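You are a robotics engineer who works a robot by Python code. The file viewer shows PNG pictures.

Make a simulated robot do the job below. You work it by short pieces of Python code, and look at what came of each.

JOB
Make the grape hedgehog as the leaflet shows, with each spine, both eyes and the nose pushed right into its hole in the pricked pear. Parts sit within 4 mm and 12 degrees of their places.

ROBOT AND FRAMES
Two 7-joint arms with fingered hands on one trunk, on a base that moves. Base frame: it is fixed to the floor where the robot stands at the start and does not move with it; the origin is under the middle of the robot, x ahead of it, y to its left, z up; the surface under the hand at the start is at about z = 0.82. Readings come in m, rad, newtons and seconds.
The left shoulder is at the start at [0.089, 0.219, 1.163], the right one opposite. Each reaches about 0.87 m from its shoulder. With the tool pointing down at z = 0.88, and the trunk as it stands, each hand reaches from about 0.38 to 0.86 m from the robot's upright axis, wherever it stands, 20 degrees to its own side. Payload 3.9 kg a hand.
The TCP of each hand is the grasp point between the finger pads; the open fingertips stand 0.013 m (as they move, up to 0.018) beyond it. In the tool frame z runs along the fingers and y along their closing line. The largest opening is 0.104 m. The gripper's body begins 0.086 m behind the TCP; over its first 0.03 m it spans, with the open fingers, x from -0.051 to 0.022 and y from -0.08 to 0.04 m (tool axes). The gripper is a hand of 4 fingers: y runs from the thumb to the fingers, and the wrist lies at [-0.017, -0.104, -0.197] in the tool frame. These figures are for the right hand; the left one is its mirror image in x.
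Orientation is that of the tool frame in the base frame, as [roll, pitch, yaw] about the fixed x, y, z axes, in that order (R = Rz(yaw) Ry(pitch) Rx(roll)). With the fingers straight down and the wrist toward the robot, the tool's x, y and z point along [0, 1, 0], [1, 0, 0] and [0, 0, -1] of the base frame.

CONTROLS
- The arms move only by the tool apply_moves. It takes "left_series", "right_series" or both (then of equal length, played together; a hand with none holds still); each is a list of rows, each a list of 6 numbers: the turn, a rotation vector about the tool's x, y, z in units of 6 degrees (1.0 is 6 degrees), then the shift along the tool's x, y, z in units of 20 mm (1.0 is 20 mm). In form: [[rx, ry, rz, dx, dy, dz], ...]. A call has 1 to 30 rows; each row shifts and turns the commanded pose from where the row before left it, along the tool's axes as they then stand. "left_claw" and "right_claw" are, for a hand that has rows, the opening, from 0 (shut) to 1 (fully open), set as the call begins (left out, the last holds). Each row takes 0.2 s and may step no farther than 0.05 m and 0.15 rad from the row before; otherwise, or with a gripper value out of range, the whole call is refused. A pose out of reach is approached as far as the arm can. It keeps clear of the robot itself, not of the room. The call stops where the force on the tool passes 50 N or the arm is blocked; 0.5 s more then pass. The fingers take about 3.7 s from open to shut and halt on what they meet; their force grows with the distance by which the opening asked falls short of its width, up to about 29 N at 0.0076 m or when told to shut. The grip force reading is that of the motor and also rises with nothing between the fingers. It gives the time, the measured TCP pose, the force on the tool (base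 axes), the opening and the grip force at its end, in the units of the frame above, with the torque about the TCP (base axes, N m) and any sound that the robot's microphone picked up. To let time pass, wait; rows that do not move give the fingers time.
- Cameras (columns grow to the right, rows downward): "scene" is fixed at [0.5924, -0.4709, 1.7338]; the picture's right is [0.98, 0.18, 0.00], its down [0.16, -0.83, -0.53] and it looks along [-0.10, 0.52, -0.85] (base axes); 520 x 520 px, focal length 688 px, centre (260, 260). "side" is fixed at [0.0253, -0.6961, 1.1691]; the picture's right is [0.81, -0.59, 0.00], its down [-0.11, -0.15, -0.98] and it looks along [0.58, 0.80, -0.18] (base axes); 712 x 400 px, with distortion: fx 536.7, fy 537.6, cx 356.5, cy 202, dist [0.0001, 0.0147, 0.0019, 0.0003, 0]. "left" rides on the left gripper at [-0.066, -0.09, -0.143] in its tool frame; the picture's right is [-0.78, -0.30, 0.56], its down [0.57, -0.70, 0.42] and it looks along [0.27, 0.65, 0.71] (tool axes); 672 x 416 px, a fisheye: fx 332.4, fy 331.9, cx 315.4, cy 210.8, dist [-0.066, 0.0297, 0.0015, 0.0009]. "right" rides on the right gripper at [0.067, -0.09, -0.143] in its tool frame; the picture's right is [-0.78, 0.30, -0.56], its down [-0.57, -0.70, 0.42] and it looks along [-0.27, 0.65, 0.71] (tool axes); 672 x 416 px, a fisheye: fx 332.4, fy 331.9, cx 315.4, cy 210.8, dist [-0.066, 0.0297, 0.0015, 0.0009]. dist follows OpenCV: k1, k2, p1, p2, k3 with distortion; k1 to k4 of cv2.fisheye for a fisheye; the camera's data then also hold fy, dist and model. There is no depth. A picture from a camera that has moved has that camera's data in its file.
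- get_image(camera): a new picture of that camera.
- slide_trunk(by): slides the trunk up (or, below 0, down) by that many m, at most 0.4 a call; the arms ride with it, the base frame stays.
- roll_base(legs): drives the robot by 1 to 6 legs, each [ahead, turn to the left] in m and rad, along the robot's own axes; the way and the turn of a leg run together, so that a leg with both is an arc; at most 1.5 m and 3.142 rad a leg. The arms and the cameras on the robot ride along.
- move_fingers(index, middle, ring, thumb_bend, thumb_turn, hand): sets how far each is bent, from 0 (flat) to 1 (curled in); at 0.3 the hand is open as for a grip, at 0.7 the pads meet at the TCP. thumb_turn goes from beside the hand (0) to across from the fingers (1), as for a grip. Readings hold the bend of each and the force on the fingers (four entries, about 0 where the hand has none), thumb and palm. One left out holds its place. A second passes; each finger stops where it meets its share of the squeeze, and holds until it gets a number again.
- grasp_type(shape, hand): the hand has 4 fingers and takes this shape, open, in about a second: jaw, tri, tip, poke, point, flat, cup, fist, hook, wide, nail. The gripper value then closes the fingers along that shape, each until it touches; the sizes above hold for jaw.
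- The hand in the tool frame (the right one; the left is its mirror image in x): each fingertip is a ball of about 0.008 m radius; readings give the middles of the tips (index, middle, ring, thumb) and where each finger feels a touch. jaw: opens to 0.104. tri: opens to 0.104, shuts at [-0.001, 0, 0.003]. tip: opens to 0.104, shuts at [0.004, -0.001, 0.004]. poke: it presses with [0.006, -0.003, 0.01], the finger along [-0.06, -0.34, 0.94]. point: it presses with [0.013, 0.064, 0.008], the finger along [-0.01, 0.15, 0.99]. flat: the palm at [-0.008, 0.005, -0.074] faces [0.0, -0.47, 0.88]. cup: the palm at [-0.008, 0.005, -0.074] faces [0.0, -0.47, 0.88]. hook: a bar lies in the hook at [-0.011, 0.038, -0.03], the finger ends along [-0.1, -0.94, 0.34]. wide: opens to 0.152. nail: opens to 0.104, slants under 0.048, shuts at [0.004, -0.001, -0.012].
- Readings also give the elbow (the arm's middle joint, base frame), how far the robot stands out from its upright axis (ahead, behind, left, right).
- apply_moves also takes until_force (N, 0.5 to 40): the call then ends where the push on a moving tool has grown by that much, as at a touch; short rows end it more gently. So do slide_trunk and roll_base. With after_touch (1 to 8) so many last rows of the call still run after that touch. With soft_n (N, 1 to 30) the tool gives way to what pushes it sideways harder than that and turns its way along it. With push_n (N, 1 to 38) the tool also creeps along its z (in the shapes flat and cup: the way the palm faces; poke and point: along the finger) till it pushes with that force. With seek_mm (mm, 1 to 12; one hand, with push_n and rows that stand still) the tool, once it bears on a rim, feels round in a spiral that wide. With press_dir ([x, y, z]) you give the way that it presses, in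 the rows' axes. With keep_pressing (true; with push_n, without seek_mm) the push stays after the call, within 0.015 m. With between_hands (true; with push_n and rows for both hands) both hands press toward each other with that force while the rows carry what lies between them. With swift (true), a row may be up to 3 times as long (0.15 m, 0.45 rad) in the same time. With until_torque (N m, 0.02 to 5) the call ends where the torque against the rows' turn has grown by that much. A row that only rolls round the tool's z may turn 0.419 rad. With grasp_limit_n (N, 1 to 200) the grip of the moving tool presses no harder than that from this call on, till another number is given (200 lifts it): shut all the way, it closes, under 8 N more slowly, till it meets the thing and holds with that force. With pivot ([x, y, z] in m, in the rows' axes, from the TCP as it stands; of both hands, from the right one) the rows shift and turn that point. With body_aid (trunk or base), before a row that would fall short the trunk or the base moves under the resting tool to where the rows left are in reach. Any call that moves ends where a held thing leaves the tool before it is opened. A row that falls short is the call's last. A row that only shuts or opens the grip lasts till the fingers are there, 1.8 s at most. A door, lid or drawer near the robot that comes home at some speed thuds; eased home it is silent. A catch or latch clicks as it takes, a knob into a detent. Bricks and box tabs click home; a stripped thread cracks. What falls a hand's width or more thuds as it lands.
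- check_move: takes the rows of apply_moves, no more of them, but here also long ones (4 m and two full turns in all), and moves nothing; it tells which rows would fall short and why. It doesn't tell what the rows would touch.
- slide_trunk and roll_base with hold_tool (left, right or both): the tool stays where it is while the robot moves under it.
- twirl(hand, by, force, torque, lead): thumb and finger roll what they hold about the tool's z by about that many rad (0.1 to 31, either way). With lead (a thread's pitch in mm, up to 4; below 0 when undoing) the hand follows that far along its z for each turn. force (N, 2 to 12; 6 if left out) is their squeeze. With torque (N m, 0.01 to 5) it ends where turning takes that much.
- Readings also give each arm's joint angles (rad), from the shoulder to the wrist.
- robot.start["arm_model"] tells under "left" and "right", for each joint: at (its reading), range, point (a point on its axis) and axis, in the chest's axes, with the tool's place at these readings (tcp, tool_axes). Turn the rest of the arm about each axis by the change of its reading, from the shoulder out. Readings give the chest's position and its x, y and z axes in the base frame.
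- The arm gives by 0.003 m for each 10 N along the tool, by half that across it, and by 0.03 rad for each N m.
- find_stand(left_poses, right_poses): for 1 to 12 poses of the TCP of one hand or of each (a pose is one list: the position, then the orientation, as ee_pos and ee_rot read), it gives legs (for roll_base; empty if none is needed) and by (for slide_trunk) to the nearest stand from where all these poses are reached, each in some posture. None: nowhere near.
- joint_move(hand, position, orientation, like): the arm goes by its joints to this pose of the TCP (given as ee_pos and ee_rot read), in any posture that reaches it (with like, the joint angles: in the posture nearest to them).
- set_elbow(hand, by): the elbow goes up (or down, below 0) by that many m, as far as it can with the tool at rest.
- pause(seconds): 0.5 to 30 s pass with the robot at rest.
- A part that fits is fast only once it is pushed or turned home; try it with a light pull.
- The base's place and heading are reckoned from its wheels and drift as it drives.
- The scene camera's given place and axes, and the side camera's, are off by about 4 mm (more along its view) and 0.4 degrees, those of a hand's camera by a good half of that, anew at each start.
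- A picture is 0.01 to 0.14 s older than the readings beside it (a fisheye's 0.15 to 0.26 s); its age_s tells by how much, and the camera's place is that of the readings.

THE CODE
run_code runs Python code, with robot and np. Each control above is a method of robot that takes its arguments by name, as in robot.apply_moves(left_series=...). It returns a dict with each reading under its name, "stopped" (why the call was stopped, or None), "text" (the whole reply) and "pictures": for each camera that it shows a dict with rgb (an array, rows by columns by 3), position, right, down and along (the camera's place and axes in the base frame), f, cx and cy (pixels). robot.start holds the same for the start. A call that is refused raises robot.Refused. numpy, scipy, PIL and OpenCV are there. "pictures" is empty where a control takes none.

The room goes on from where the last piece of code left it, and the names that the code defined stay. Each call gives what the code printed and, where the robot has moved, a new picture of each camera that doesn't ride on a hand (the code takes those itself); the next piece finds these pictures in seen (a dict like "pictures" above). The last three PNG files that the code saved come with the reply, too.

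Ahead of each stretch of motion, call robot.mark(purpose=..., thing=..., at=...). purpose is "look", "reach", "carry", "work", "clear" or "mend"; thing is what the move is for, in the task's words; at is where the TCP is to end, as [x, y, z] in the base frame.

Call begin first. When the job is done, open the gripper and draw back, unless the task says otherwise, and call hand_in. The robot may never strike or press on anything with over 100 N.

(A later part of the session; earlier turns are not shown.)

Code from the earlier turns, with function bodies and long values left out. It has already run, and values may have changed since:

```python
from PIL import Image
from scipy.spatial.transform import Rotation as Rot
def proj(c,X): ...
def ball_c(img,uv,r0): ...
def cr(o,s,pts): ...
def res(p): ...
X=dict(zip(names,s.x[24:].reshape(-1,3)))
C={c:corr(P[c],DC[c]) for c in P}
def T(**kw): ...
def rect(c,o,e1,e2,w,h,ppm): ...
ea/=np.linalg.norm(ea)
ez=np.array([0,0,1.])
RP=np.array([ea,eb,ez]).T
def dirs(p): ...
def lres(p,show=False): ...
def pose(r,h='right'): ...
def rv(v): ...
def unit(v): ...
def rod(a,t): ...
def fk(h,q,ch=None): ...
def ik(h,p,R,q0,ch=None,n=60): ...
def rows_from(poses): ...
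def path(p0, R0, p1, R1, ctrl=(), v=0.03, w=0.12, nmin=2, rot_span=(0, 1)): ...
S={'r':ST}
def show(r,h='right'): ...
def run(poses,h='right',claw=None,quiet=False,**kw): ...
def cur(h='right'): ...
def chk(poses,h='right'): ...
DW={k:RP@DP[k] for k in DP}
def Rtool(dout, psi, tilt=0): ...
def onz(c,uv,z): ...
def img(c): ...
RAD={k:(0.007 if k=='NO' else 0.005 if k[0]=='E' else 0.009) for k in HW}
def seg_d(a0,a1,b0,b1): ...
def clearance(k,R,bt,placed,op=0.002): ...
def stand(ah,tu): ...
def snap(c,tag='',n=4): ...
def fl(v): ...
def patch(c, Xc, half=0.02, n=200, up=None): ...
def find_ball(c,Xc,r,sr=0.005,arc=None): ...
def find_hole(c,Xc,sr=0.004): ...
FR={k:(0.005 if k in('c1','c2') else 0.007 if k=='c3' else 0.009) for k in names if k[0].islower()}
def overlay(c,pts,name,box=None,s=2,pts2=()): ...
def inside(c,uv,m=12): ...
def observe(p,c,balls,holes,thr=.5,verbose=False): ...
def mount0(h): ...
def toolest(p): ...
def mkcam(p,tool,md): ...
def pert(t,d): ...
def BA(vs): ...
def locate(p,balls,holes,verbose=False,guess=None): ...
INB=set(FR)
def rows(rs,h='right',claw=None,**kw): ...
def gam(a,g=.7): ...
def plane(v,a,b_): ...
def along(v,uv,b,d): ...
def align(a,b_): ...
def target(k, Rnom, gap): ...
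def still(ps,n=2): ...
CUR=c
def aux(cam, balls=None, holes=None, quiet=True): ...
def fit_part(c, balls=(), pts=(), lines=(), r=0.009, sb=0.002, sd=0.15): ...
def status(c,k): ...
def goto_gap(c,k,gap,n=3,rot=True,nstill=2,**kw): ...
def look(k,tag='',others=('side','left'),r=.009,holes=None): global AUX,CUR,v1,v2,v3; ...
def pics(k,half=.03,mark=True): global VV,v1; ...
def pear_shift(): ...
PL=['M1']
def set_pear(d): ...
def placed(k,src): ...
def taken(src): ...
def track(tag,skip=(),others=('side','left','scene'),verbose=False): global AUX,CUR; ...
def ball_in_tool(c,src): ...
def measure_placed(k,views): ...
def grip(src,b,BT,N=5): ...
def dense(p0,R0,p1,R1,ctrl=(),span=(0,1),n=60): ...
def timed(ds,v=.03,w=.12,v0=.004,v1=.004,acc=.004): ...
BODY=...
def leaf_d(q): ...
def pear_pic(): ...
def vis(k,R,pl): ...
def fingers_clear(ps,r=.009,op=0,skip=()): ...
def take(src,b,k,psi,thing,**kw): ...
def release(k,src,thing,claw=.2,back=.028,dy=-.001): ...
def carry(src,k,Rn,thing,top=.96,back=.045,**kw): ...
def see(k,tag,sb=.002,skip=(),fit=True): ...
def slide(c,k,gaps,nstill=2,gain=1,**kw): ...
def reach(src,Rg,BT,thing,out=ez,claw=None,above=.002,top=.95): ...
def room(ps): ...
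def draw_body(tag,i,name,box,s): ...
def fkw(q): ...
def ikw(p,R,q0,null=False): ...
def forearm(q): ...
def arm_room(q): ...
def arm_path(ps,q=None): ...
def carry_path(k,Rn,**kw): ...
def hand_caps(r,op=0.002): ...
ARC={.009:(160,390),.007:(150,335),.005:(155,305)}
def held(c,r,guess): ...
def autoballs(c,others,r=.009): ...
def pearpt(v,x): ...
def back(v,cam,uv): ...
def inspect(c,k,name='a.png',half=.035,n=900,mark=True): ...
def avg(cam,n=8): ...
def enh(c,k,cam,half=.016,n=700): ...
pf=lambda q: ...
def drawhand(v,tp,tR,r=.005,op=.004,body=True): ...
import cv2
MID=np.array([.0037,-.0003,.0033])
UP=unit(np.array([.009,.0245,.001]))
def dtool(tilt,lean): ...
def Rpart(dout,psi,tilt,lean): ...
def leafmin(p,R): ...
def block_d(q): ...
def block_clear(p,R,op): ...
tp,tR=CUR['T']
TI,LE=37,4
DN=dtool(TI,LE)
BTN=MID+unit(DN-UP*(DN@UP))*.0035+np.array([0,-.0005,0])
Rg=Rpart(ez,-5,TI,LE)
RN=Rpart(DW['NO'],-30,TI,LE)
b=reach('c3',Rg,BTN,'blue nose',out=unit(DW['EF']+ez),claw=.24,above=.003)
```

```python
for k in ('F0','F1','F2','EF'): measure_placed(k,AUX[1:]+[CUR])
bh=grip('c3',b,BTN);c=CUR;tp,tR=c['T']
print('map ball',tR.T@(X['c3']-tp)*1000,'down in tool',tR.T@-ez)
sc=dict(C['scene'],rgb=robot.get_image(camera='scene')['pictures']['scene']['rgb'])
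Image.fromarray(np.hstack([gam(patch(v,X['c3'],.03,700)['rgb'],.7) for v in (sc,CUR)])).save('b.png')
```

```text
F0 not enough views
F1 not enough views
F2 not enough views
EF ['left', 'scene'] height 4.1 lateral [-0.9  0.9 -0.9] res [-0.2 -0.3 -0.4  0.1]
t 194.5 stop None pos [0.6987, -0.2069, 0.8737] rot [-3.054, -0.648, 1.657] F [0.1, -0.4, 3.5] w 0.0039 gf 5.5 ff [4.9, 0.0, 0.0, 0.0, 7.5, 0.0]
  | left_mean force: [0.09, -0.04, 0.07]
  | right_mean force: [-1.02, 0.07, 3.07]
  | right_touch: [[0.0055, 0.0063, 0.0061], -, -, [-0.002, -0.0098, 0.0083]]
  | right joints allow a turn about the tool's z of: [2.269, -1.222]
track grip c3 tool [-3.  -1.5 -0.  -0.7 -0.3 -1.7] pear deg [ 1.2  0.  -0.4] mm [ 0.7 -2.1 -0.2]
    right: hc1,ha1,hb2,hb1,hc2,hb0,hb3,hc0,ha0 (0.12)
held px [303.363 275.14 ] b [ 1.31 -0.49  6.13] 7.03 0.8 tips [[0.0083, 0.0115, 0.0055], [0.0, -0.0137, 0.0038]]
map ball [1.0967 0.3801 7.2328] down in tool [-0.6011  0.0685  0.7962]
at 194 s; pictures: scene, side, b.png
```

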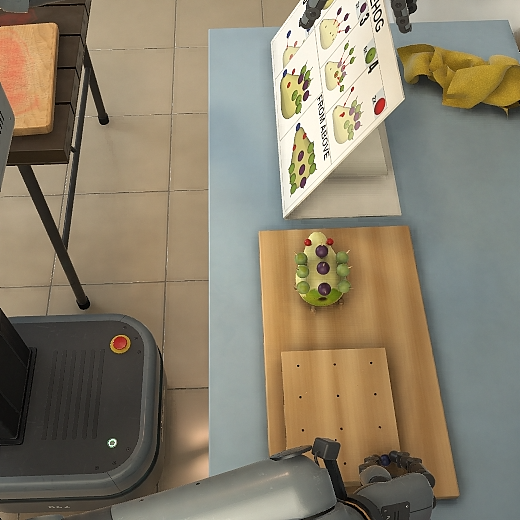

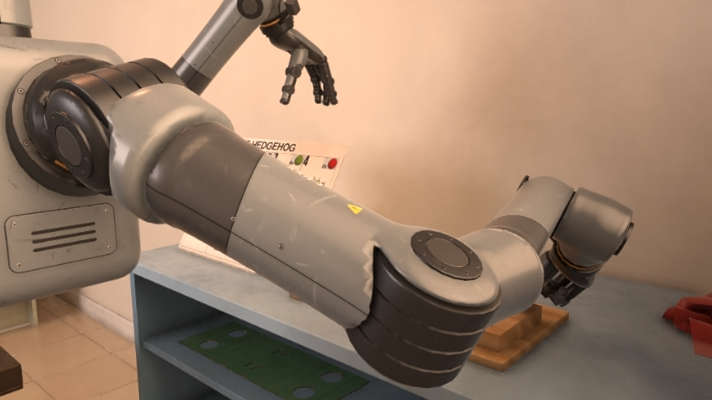

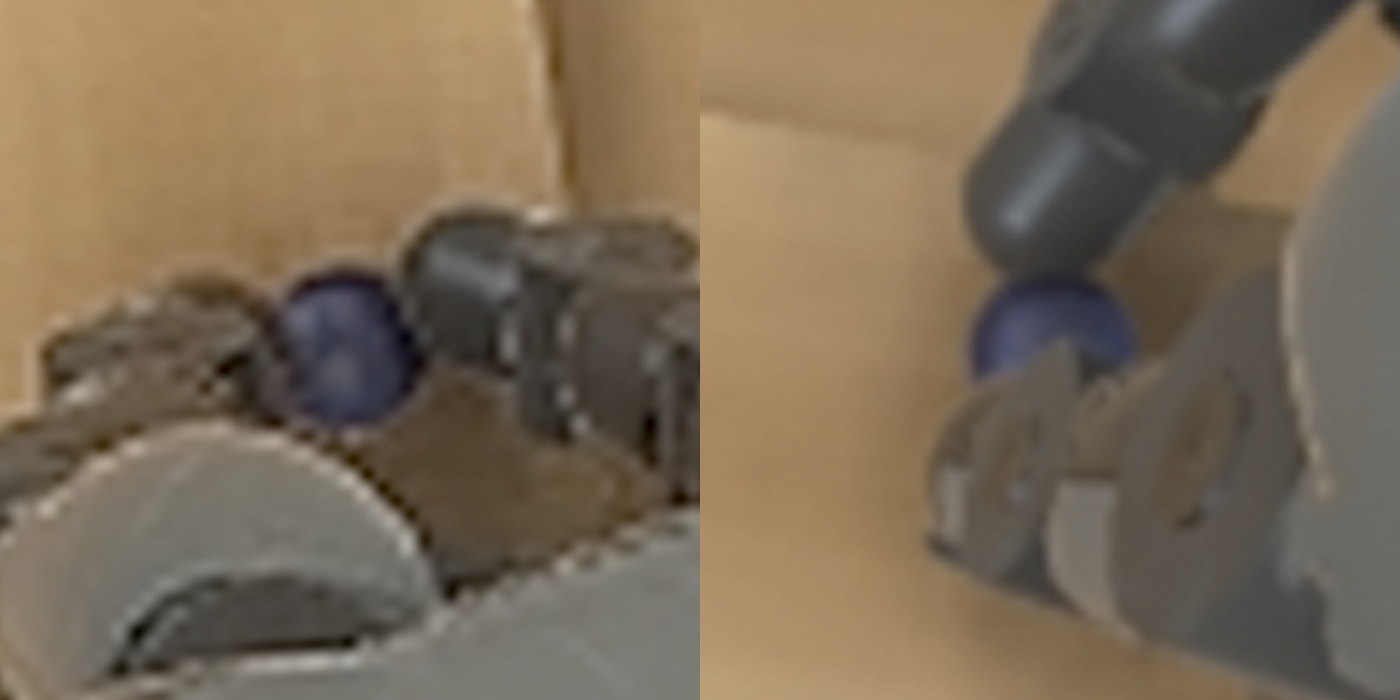

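```python
K='NO';G=dict(b=bh.copy(),d=unit(tR.T@-ez),L=.021);INB.discard('c3')
p1,R1=target(K,RN,.005);pl=tp+ez*.022
ds=dense(pl,tR,p1,R1,[np.r_[pl[:2],.965],p1+ez*.085+ea*.025],span=(.1,.88),n=80)
ps=timed(dense(tp,tR,pl,tR,n=10)+ds[1:],v1=.003)
m=1
for p,R in ds:
    b_=p+R@G['b'];t=b_+R@G['d']*G['L']
    for j in PL: m=min(m,seg_d(b_,t,X['p'+j],X['p'+j])-RAD[j],seg_d(b_,t,X['p'+j],X['p'+j]+DW[j]*(.018 if RAD[j]>.008 else 0)))
print(len(ps),room(ds)[0],'pick',round(m*1000),'fingers',round(1000*fingers_clear(ds,.007)),arm_path(ps)[0]);print(chk(ps))
for p,R in ps: print(pf(p),np.round(leafmin(p,R)[0]*1000),round(1000*fingers_clear([(p,R)],.007)))
```

```text
23 leaflet 10 left hand 97 board 37 block 34 pick 5 fingers 2 arm: leaflet 152 left 159 err 5.9 elbow z 1.01 q6 -1.98
every row is in reach
right fingertips at the last pose, as now bent (base frame): [[0.571, 0.151, 0.887], [0.536, 0.148, 0.936], [0.525, 0.132, 0.945], [0.547, 0.148, 0.88]]
[354.9  56.6   4.6] 401.0 1000
[354.9  56.6   8.5] 401.0 1000
[354.9  56.6  16.2] 400.0 1000
[354.8  56.6  27.8] 399.0 1000
[349.2  55.6  41.8] 393.0 1000
[334.6  53.2  53.9] 378.0 1000
[313.9  49.8  63.5] 357.0 1000
[288.3  45.5  71.1] 330.0 1000
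[260.4  41.   76.7] 302.0 1000
[232.1  36.3  80.3] 273.0 1000
[203.6  31.7  82.4] 243.0 1000
[175.1  27.1  83.1] 209.0 49
[146.6  22.5  82.6] 178.0 31
[118.1  18.   80.7] 154.0 20
[89.8 13.5 77.3] 124.0 5
[61.7  9.2 72.1] 93.0 5
[36.9  5.5 65.3] 66.0 11
[16.4  2.5 57.3] 46.0 25
[ 0.6  0.3 48.4] 32.0 28
[-10.4  -1.1  39.2] 22.0 28
[-16.9  -1.7  30.9] 15.0 27
[-19.9  -1.9  24.8] 11.0 26
[-20.8  -1.9  22.1] 10.0 26
at 194 s; pictures: scene, side
```

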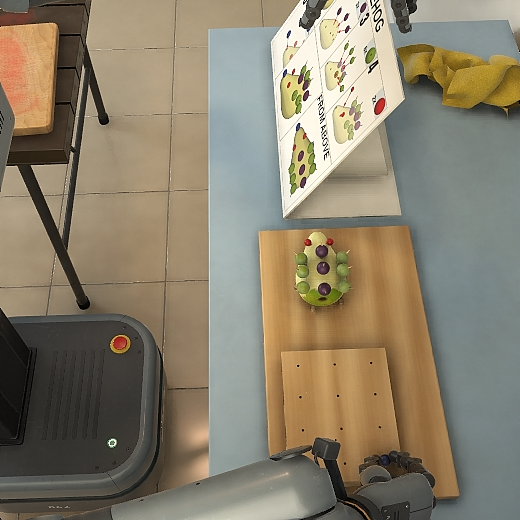

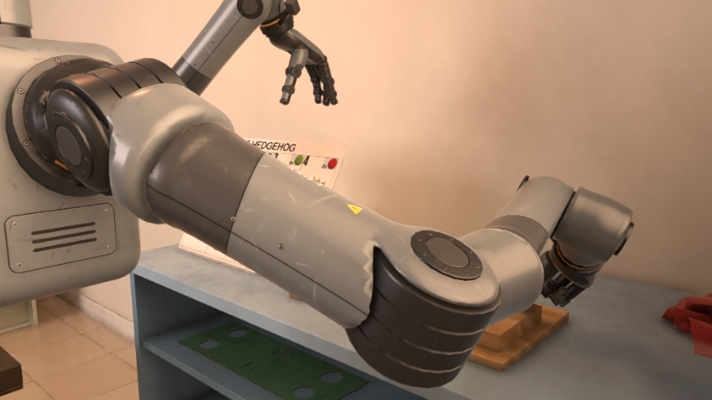

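```python
RN=Rpart(DW['NO'],-29,TI,LE);p1,R1=target(K,RN,.005)
ds=dense(pl,tR,p1,R1,[np.r_[pl[:2],.97],p1+ez*.125+ea*.02],span=(.1,.88),n=80)
ps=timed(dense(tp,tR,pl,tR,n=10)+ds[1:],v1=.003)
fc=fingers_clear(ds,.007);t=chk(ps+[target(K,RN,-.005),target(K,RN,-.014)]);print(len(ps),room(ds)[0],'fingers',round(1000*fc),arm_path(ps)[0],t.split('\n')[0])
assert fc>.012 and room(ds)[1]>.007 and t.startswith('every')
robot.mark(purpose='carry',thing='blue nose',at=fl(target(K,RN,RAD[K]-G['L'])[0]));r=run(still(ps));taken('c3');print('elbow',r['right_elbow'],r['right_joint angles'])
c=see(K,'pre ',sb=.001)
```

```text
24 leaflet 9 left hand 86 board 37 block 34 fingers 18 arm: leaflet 156 left 146 err 6.5 elbow z 1.04 q6 -1.96 every row is in reach
t 199.6 stop None pos [0.5579, 0.1449, 0.8878] rot [2.779, 0.154, 1.353] F [0.1, 0.5, 0.3] w 0.007 gf 3.3 ff [4.3, 0.0, 0.1, 0.0, 4.2, 0.1]
  | left_mean force: [-0.14, 0.14, 0.0]
  | right_mean force: [0.06, 0.0, -0.18]
  | right_touch: [[0.0053, 0.0062, 0.0068], -, -, [0.0013, -0.0067, 0.0045]]
  | right joints allow a turn about the tool's z of: [0.0, -4.712]
elbow [0.41, -0.1607, 1.0325] [1.091, 0.351, -1.391, 1.717, 0.199, -1.963, 1.778]
track pre NO tool [ 0.5 -0.1  0.1  0.2  0.4 -0.7] pear deg [ 1.2  0.  -0.5] mm [ 0.8 -2.2  0. ]
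    right: pN0 (0.04) | side: pN2 (0.06) | left: pEN,pM0,pN1,pM2,pM1,pN0,hc1,hb1,hc2,hc3,hb0,hc0,ha0 (0.54) | scene: pEN,pN2,pEF,pM0,pM2,pM1,hc1,ha1,hb1,hc2,hc3,hb0,ha2,hb3,ha3,hc0,hb2,ha0 (0.17)
[[0.0083, 0.0111, 0.004], [0.0012, -0.0131, 0.004]]
ball: right [303.4 275.2] 7.1 0.95; 
part b [ 1.2815 -0.5105  6.1295] d [-0.6011  0.0685  0.7962] res [-0.  0. -0.]
gap 2.7 tip off (tool) [1.3042 0.3659 0.9619] ball height 23.7 off [1.2441 0.2803 0.9231] angle 0.3
at 200 s; pictures: scene, side, a.png, sl.png
```

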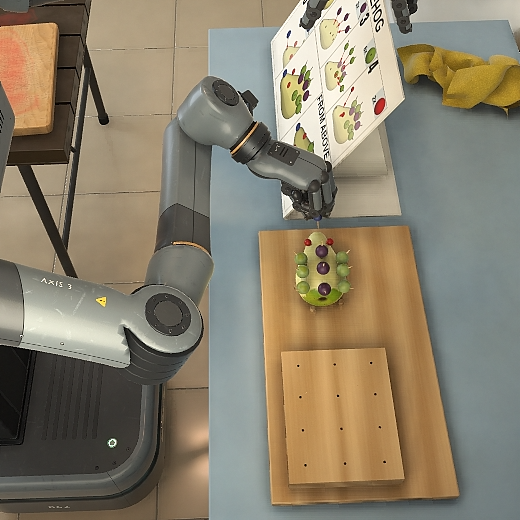

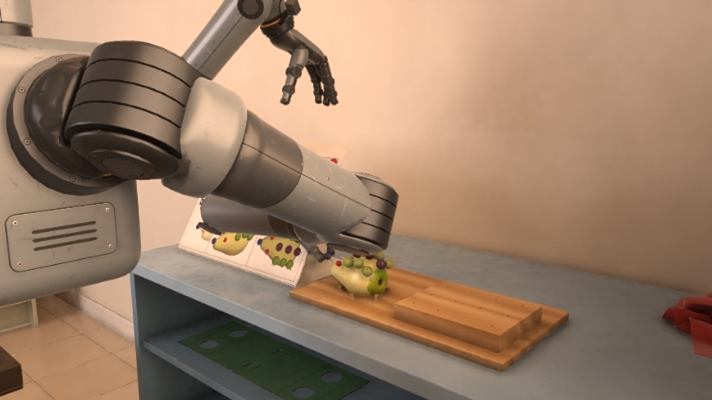

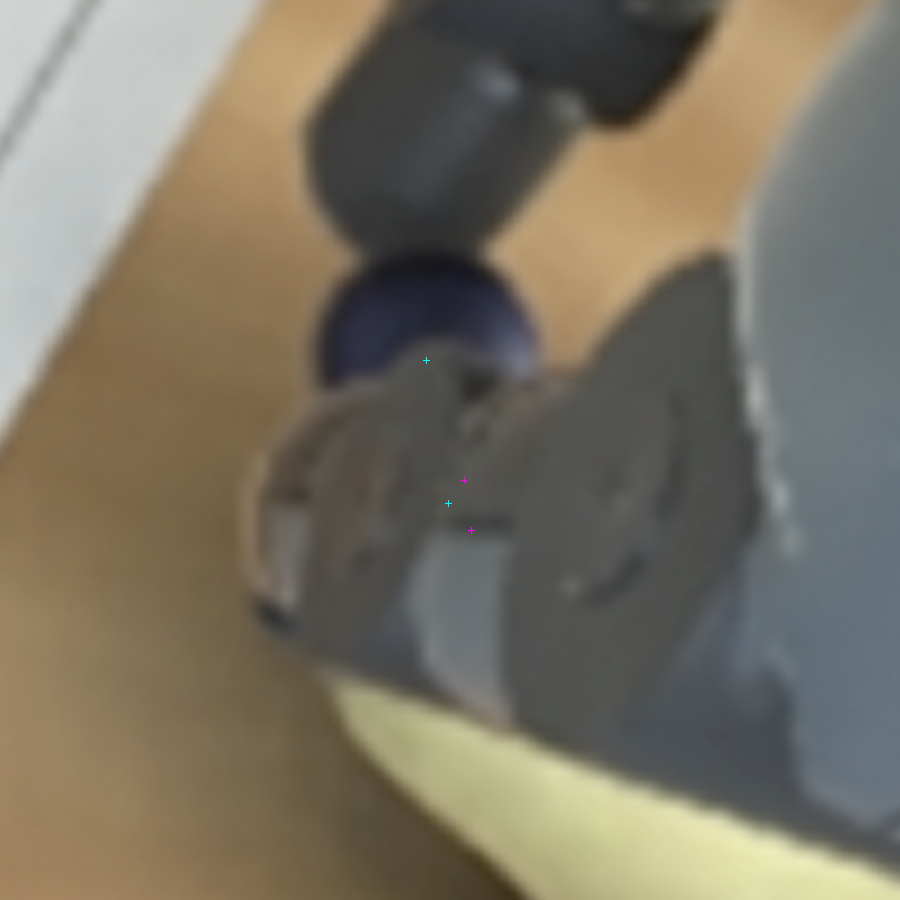

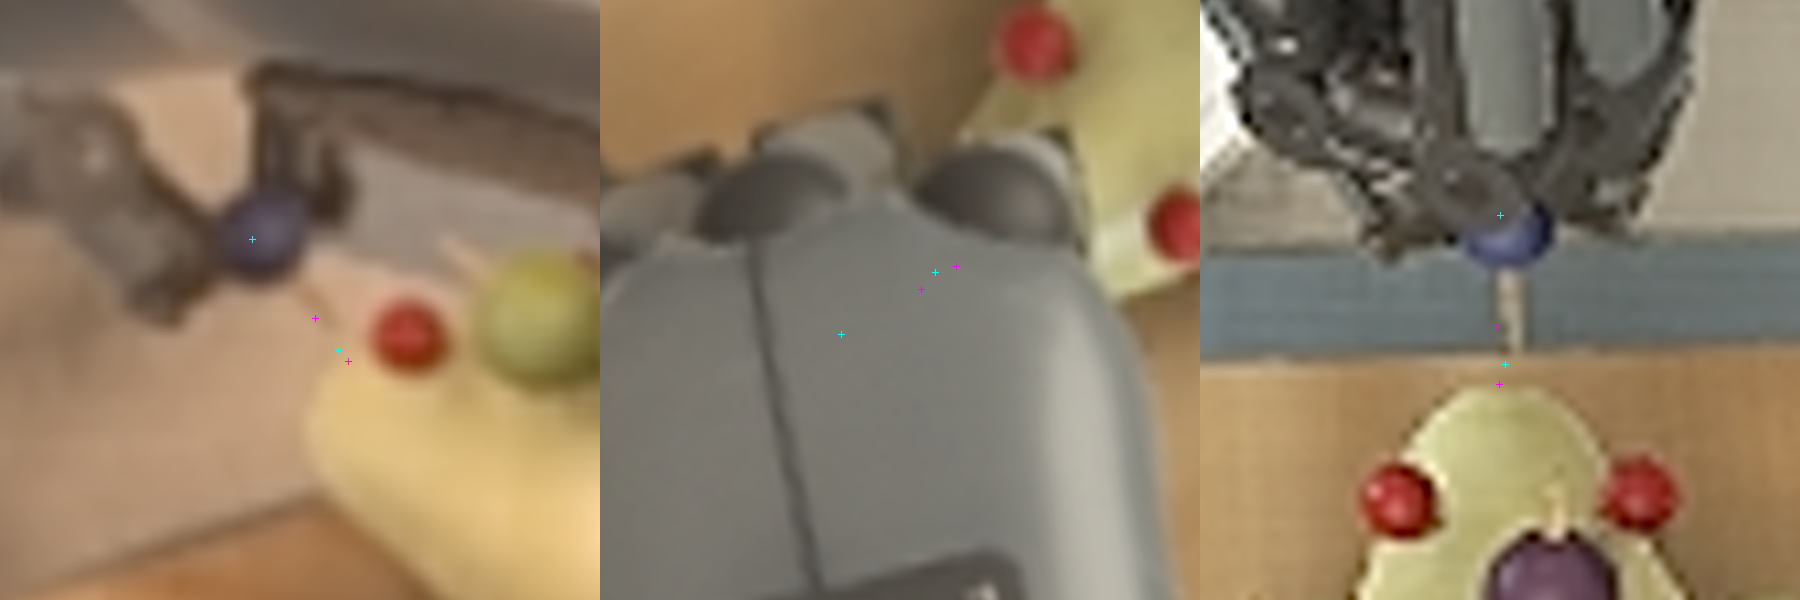

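```python
def nosepics(half=.022,n=800):
    ctr=X['NO']+DW['NO']*.010+ea*.003;out=[]
    for v in (AUX[0],AUX[2]):
        w=patch(dict(v,rgb=avg(v['cam'],10).astype(np.float32)),ctr,half,n);out.append(w)
    a=np.clip((out[0]['rgb']-50)*1.35,0,255);b_=np.clip(out[1]['rgb']*1.15,0,255)
    I=np.hstack([a,b_]).astype(np.uint8).copy()
    for i,w in enumerate(out):
        for q in proj(w,np.array([X['NO'],X['pEN']])): cv2.drawMarker(I,(int(q[0])+i*n,int(q[1])),(255,0,255),cv2.MARKER_CROSS,8)
    Image.fromarray(I).save('a.png');return out
ws,wc=nosepics()
tp,tR=c['T'];b=tp+tR@G['b'];d=tR@G['d']
for v in (ws,wc): print(proj(v,np.array([b,b+d*.01,b+d*G['L'],X[K],X[K]+DW[K]*.024])).round(0).tolist())
```

```text
[[221.0, 216.0], [326.0, 349.0], [441.0, 498.0], [465.0, 524.0], [215.0, 201.0]]
[[403.0, 105.0], [410.0, 287.0], [417.0, 485.0], [401.0, 536.0], [387.0, 101.0]]
at 200 s; pictures: a.png
```

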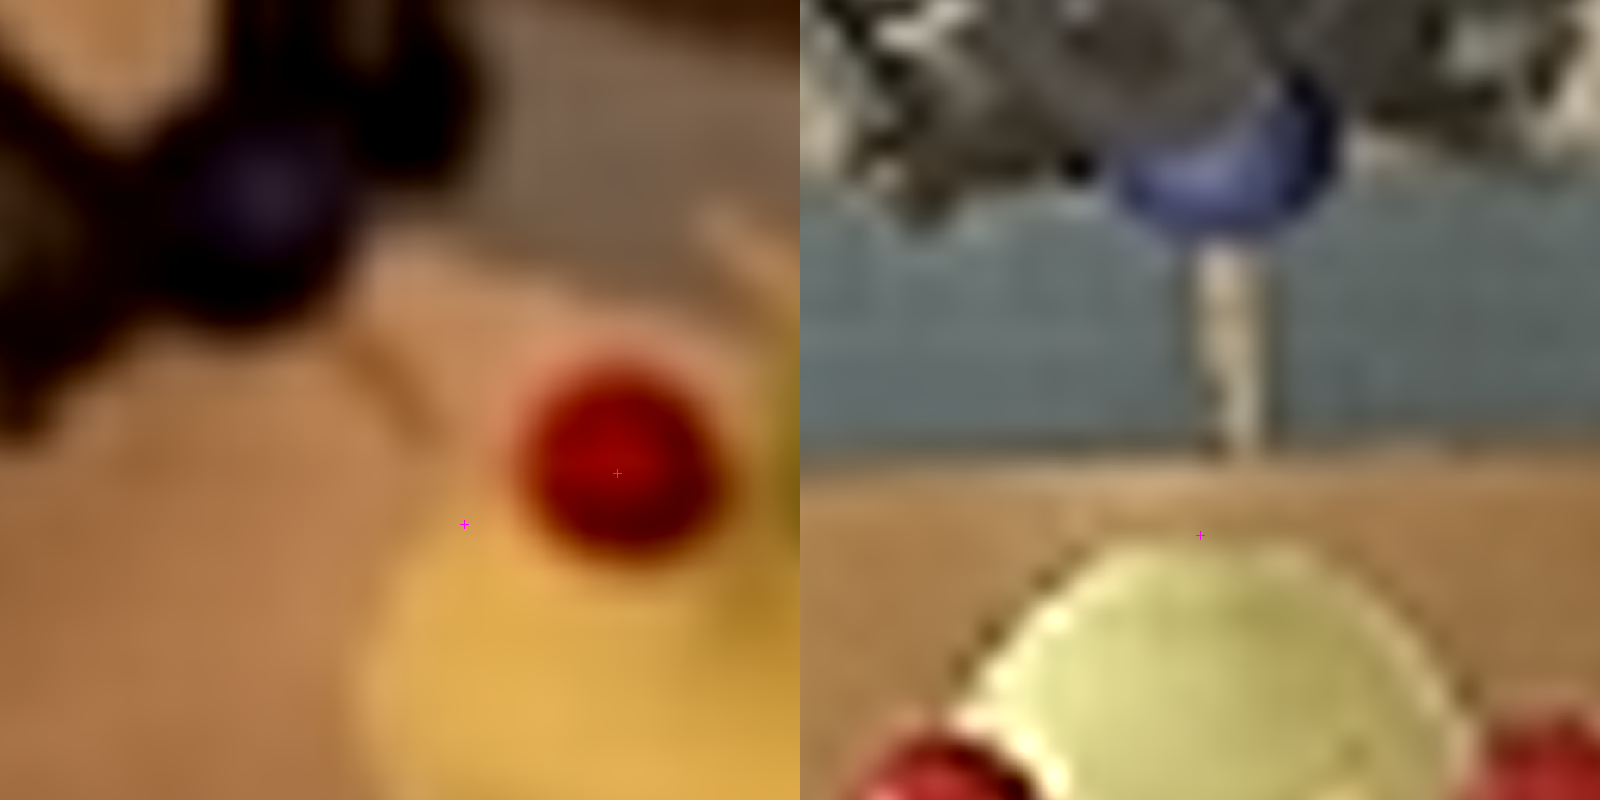

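```python
def world_fit(c,balls,lines,sb=.0015,sd=.08):
    # fit the part from fixed cameras and fold the shift into the tool pose
    b0=G['b'].copy();fit_part(c,balls,lines=lines,sb=sb,sd=sd);tp,tR=c['T'];c['T']=(tp+tR@(G['b']-b0),tR);G['b']=b0
for v in (AUX[0],AUX[2]):
    vv=dict(v,rgb=avg(v['cam'],10).astype(np.uint8))
    for k in ('pEN','pEF','pN0','pN2','pM2'):
        q,rr,ok=find_ball(vv,X[k],FR[k],sr=.003);print(v['cam'],k,np.round(q-proj(v,X[k])[0],2),round(ok,2))
I=wc['rgb'][...,0]
pk=[]
for y in (280,320,360,400):
    row=I[y-18:y+18,370:500].mean(0);row=np.clip(row-np.median(I[y,300:360]),0,None);pk.append((370+(row*np.arange(130)).sum()/row.sum(),y))
print(pk)
sh=np.array([4,-6])
world_fit(c,[(ws,np.array([245,203])-sh,.6),(wc,(420,118),.4)],[(ws,np.array([362,360])-sh,.5),(ws,np.array([412,422])-sh,.4)]+[(wc,p,.35) for p in pk]);status(c,K)
tp,tR=c['T'];print('ball',pf(tp+tR@G['b']),'tip',pf(tp+tR@(G['b']+G['d']*G['L'])))
```

```text
side pEN [ 0.19 -0.09] 0.7
side pEF [-0.11 -0.52] 0.44
side pN0 [ 0.16 -0.06] 0.66
side pN2 [-0.07 -0.09] 0.72
side pM2 [ 0.14 -0.16] 0.62
scene pEN [-0.04 -0.  ] 0.75
scene pEF [ 0.26 -0.05] 0.7
scene pN0 [ 0.51 -0.02] 0.64
scene pN2 [0.06 0.02] 0.69
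scene pM2 [0.15 0.09] 0.97
[(np.float64(425.39050557129883), 280), (np.float64(427.98653269246944), 320), (np.float64(431.0730495249719), 360), (np.float64(438.84856893616876), 400)]
part b [0.8752 0.4613 6.456 ] d [-0.5781  0.0776  0.8123] res [ 0.4 -0.2  0.  -0.3 -0.3 -0.2  0.2  0.   0.3  0.3  0.1 -0.7]
gap 2.1 tip off (tool) [1.7166 1.494  1.184 ] ball height 23.1 off [1.1805 1.2155 0.7989] angle 2.0
ball [-18.6   1.6  13.8] tip [-2.3  2.3  0.5]
at 200 s; pictures: none, as the robot has not moved
```

```python
robot.mark(purpose='work',thing='blue nose',at=fl(target(K,c['T'][1],RAD[K]-G['L'])[0]))
Tprev=c['T'];Pm=np.array(S['r']['right_ee_pos']) if 'right_ee_pos' in S['r'] else cur('right')[0]
r=goto_gap(c,K,0.0006,n=2,rot=False)
c=track('mouth NO',skip=[K]);print('moved',RP.T@(cur('right')[0]-Pm)*1000)
c['T']=(Tprev[0]+cur('right')[0]-Pm,c['T'][1]);status(c,K)
ws,wc=nosepics()
tp,tR=c['T'];b=tp+tR@G['b'];d=tR@G['d']
for v in (ws,wc): print(proj(v,np.array([b,b+d*.01,b+d*G['L'],X[K],X[K]+DW[K]*.0216])).round(0).tolist())
```

```text
t 200.5 stop None pos [0.5564, 0.1439, 0.8891] rot [2.779, 0.152, 1.354] F [-1.1, 0.1, -0.9] w 0.007 gf 3.2 ff [4.4, 0.0, 0.0, 0.0, 4.2, 0.0]
  | left_mean force: [-0.07, 0.2, -0.13]
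  | right_mean force: [0.05, -0.05, -0.28]
  | right_touch: [[0.0044, 0.0066, 0.0063], -, -, [0.001, -0.007, 0.0053]]
  | right joints allow a turn about the tool's z of: [0.0, -4.712]
track mouth NO tool [ 0.6 -0.   0.5  0.7  0.7 -0.8] pear deg [ 1.3  0.1 -0.5] mm [ 0.8 -2.1  0.1]
    right: pN0 (0.06) | side: pEN (0.06) | left: pEN,pM0,pN1,pM2,pM1,pN0,hc1,hb1,hc2,hc3,hb0,hc0,ha0 (0.47) | scene: pEN,pN2,pEF,pM0,pM2,pM1,hc1,ha1,hb1,hc2,hc3,hb0,ha2,hb3,ha3,hc0,hb2,ha0 (0.17)
moved [ 0.6414 -1.6848  1.3   ]
gap 2.4 tip off (tool) [0.1192 0.6445 0.0381] ball height 23.4 off [-0.4342  0.376  -0.3616] angle 2.0
[[227.0, 201.0], [333.0, 337.0], [450.0, 487.0], [465.0, 524.0], [240.0, 233.0]]
[[389.0, 113.0], [400.0, 294.0], [411.0, 493.0], [401.0, 536.0], [388.0, 145.0]]
at 201 s; pictures: scene, side, a.png
```

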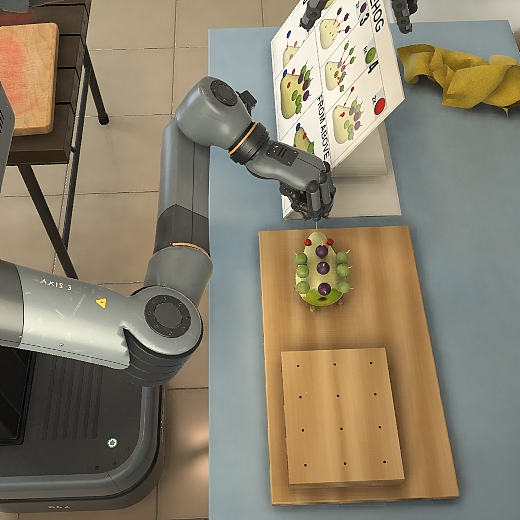

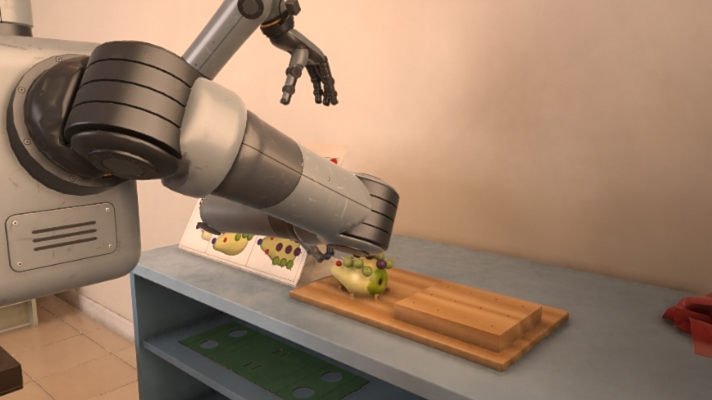

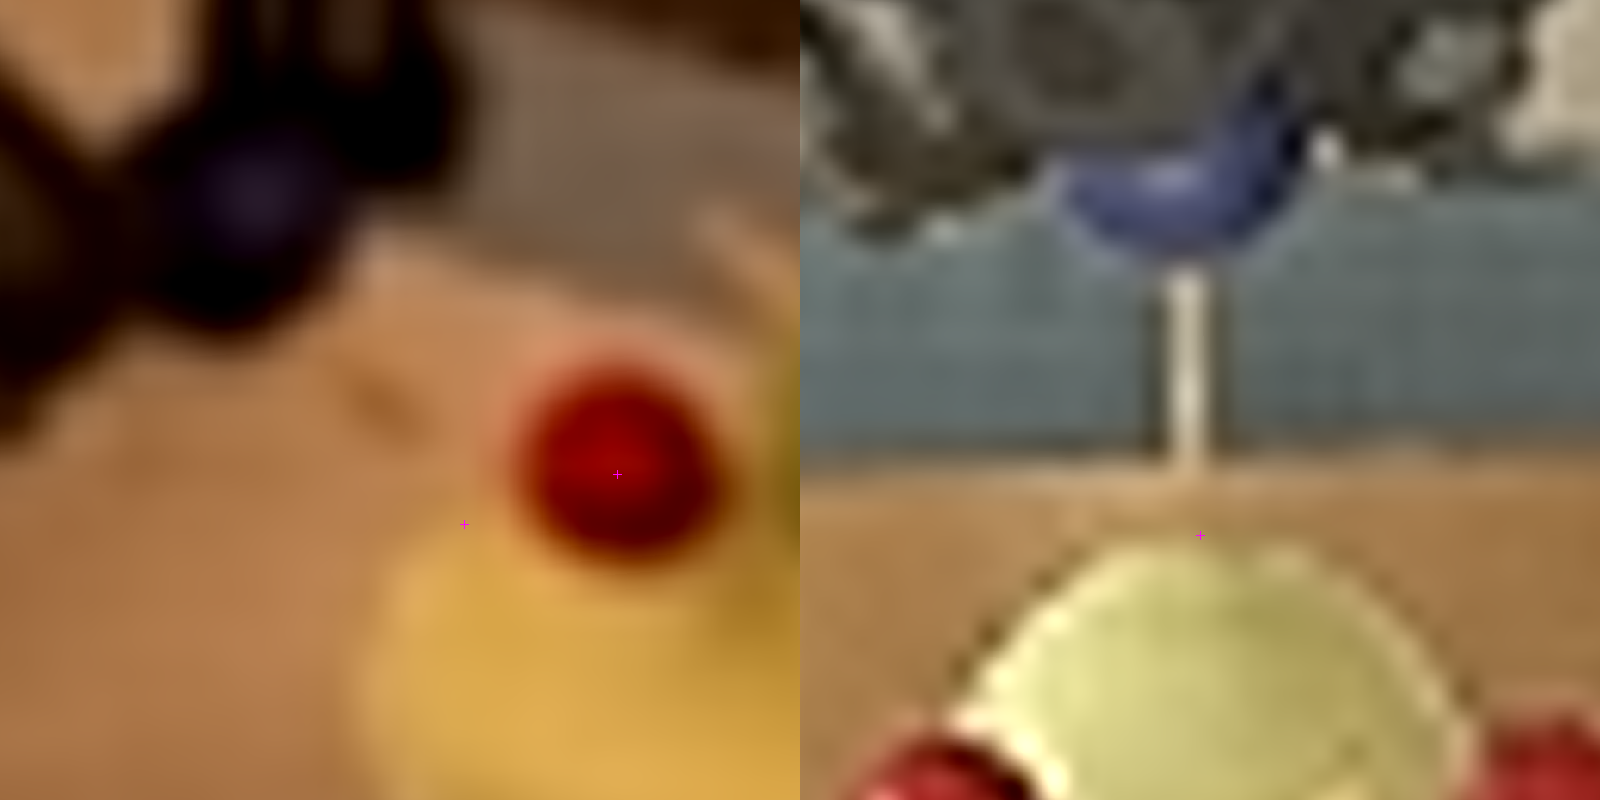

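```python
world_fit(c,[(ws,np.array([232,204])-sh,.6),(wc,(381,134),.4)],[(ws,np.array([385,405])-sh,.4),(wc,(386,300),.4),(wc,(388,420),.4)],sb=.001,sd=.03);status(c,K)
Tprev=c['T'];Pm=cur('right')[0]
r=slide(c,K,[1,-.5,-2,-4,-6],until_force=1.5,gain=.8)
c=track('in1 NO',skip=[K]);print('moved',RP.T@(cur('right')[0]-Pm)*1000);autoballs(c,[],.007)
c['T']=(Tprev[0]+cur('right')[0]-Pm,c['T'][1]);status(c,K)
ws,wc=nosepics()
tp,tR=c['T'];b=tp+tR@G['b'];d=tR@G['d']
for v in (ws,wc): print(proj(v,np.array([b,b+d*.01,b+d*G['L'],X[K],X[K]+DW[K]*.015])).round(0).tolist())
```

```text
part b [ 0.2826 -0.8676  6.5299] d [-0.5832  0.0635  0.8098] res [ 0.3 -0.1  0.2 -0.5 -0.3 -0.2  0.  -0.   0.4]
gap 1.5 tip off (tool) [-0.4411 -0.068  -0.3306] ball height 22.5 off [-0.8895 -0.0395 -0.6746] angle 1.5
t 202.1 stop None pos [0.5565, 0.1386, 0.8833] rot [2.779, 0.154, 1.353] F [-0.2, 1.5, -0.8] w 0.007 gf 2.8 ff [4.5, 0.1, 0.1, 0.0, 4.1, 0.0]
  | left_mean force: [0.01, -0.25, -0.37]
  | right_mean force: [-0.04, 0.49, -0.39]
  | right_touch: [[0.0053, 0.0059, 0.006], -, -, [0.0009, -0.0068, 0.0057]]
  | right joints allow a turn about the tool's z of: [0.0, -4.887]
track in1 NO tool [ 0.4 -0.   0.1  0.2  0.4 -0.6] pear deg [ 1.3  0.  -0.5] mm [ 0.8 -2.1  0.1]
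    right: pN0 (0.04) | side: pEN,pN2 (0.05) | left: pEN,pM0,pN1,pM2,pM1,pN0,hc1,hb1,hc2,hc3,hb0,hc0,ha0 (0.47) | scene: pEN,pN2,pEF,pM0,pN1,pM2,pM1,hc1,ha1,hb1,hc2,hc3,hb0,ha2,hb3,ha3,hc0,hb2,ha0 (0.17)
moved [ 5.1896 -1.081  -5.8   ]
ball: right [303.4 274.9] 7.0 0.95; 
gap -6.2 tip off (tool) [-0.0899 -1.7112  0.0716] ball height 14.8 off [-0.5362 -1.6809 -0.2708] angle 1.5
[[285.0, 334.0], [389.0, 472.0], [504.0, 624.0], [465.0, 524.0], [308.0, 322.0]]
[[360.0, 268.0], [367.0, 449.0], [376.0, 647.0], [401.0, 536.0], [392.0, 264.0]]
at 202 s; pictures: scene, side, a.png
```

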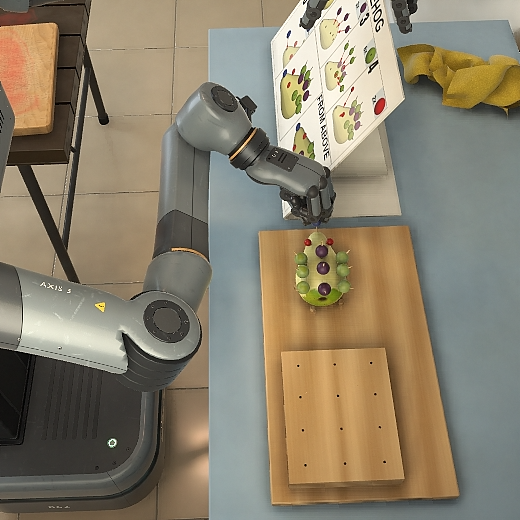

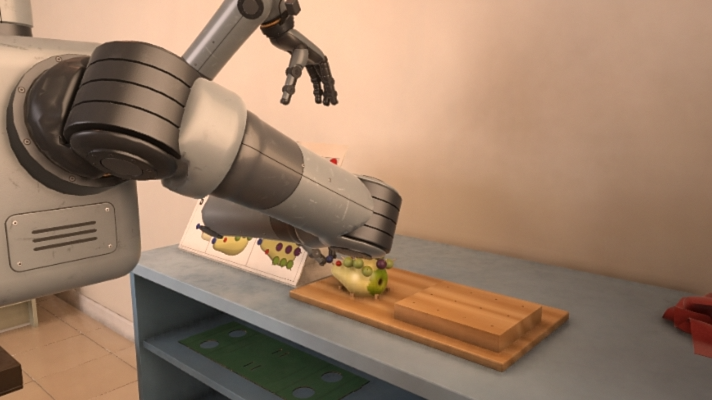

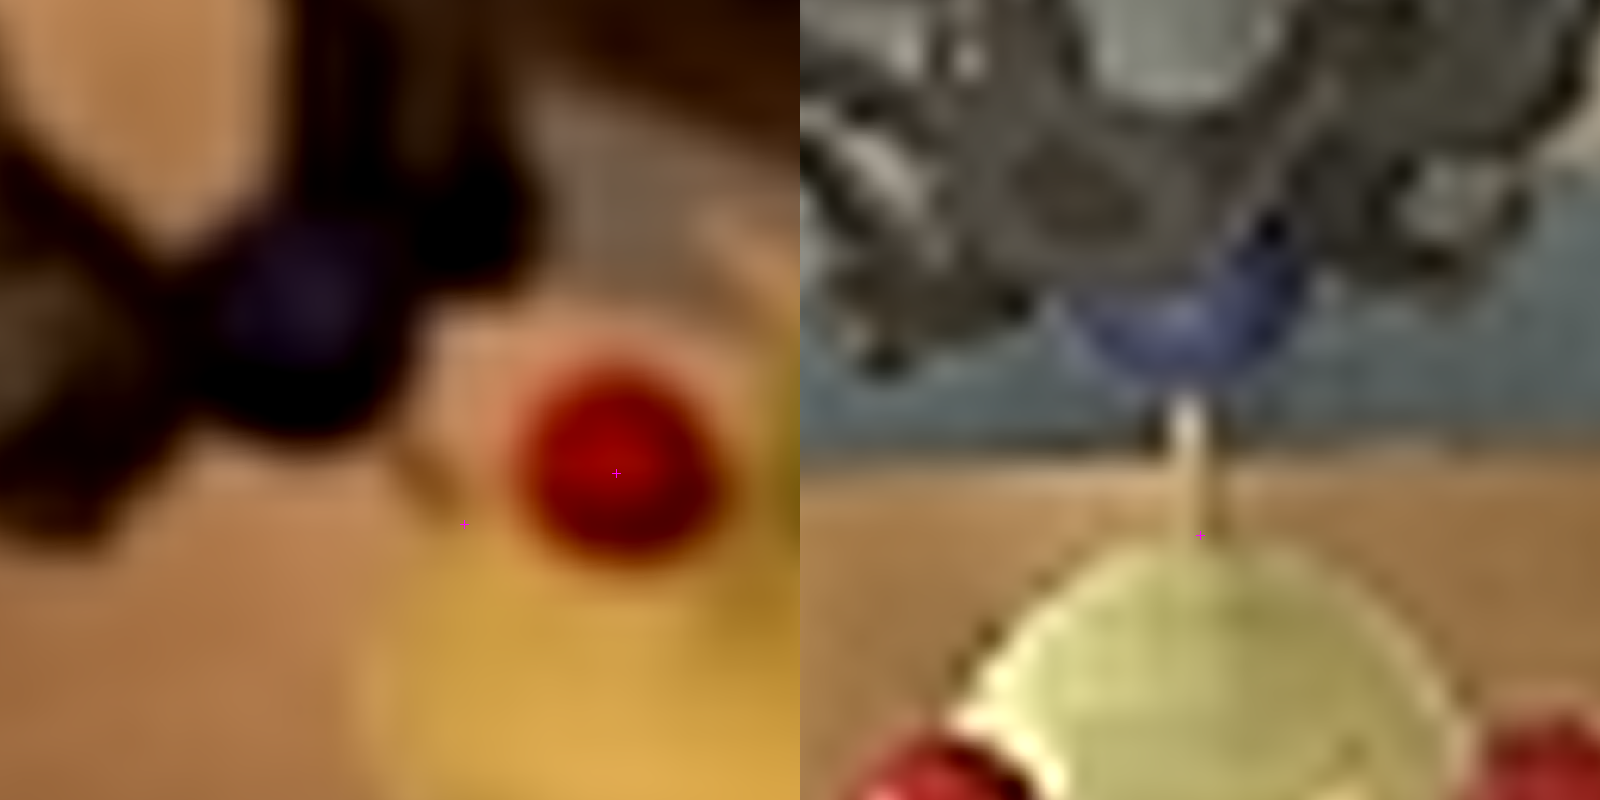

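```python
world_fit(c,[(ws,np.array([298,315])-sh,.5),(wc,(383,262),.4)],[(ws,np.array([430,480])-sh,.5),(wc,(388,430),.5)],sb=.0015,sd=.02);status(c,K)
Tprev=c['T'];Pm=cur('right')[0]
r=slide(c,K,[-8,-10,-12,-13.3,-14.3],until_force=2,gain=.7)
c=track('in2 NO',skip=[K]);print('moved',RP.T@(cur('right')[0]-Pm)*1000);autoballs(c,[],.007)
c['T']=(Tprev[0]+cur('right')[0]-Pm,c['T'][1]);status(c,K)
ws,wc=nosepics();pear_pic()
tp,tR=c['T'];b=tp+tR@G['b'];d=tR@G['d']
for v in (ws,wc): print(proj(v,np.array([b,X[K],X[K]+DW[K]*.007])).round(0).tolist())
```

```text
part b [1.7884 0.606  5.9534] d [-0.5837  0.0655  0.8093] res [ 0.1  0.1  0.4 -0.1 -0.3 -0.2 -0.2  0. ]
gap -5.8 tip off (tool) [ 0.1819 -0.53    0.1819] ball height 15.2 off [-0.2553 -0.5402 -0.1503] angle 1.5
t 203.7 stop None pos [0.5576, 0.1312, 0.8771] rot [2.779, 0.152, 1.354] F [0.4, -0.6, 0.3] w 0.0058 gf 2.4 ff [4.2, 0.1, 0.0, 0.1, 4.3, 0.0]
  | left_mean force: [0.07, -0.1, -0.08]
  | right_mean force: [0.24, 0.58, 0.03]
  | right_touch: [[0.0042, 0.0057, 0.006], -, -, [0.0006, -0.0071, 0.0052]]
  | right joints allow a turn about the tool's z of: [0.873, -4.887]
track in2 NO tool [ 0.3  0.3  1.1  2.  -0.8 -0.6] pear deg [ 1.5  0.1 -0.5] mm [ 0.9 -2.   0.1]
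    right: pEF,pN0 (0.29) | side: pN2 (0.05) | left: pM0,pN1,pM2,pM1,pN0,hc1,hb1,hc2,hc3,hb0,hc0,ha0 (0.51) | scene: pN2,pEF,pM0,pM2,pM1,hc1,ha1,hb1,hc2,hc3,hb0,ha2,hb3,ha3,hc0,hb2,ha0 (0.17)
moved [ 7.4593 -0.5729 -6.2   ]
ball: right [303.4 275.1] 7.16 0.93; 
gap -15.4 tip off (tool) [ 0.1527 -1.347   0.2304] ball height 5.6 off [-0.2716 -1.3078 -0.0957] angle 1.5
[[387.0, 458.0], [465.0, 524.0], [392.0, 429.0]]
[[374.0, 435.0], [401.0, 536.0], [397.0, 409.0]]
at 204 s; pictures: scene, side, a.png, pear.png
```

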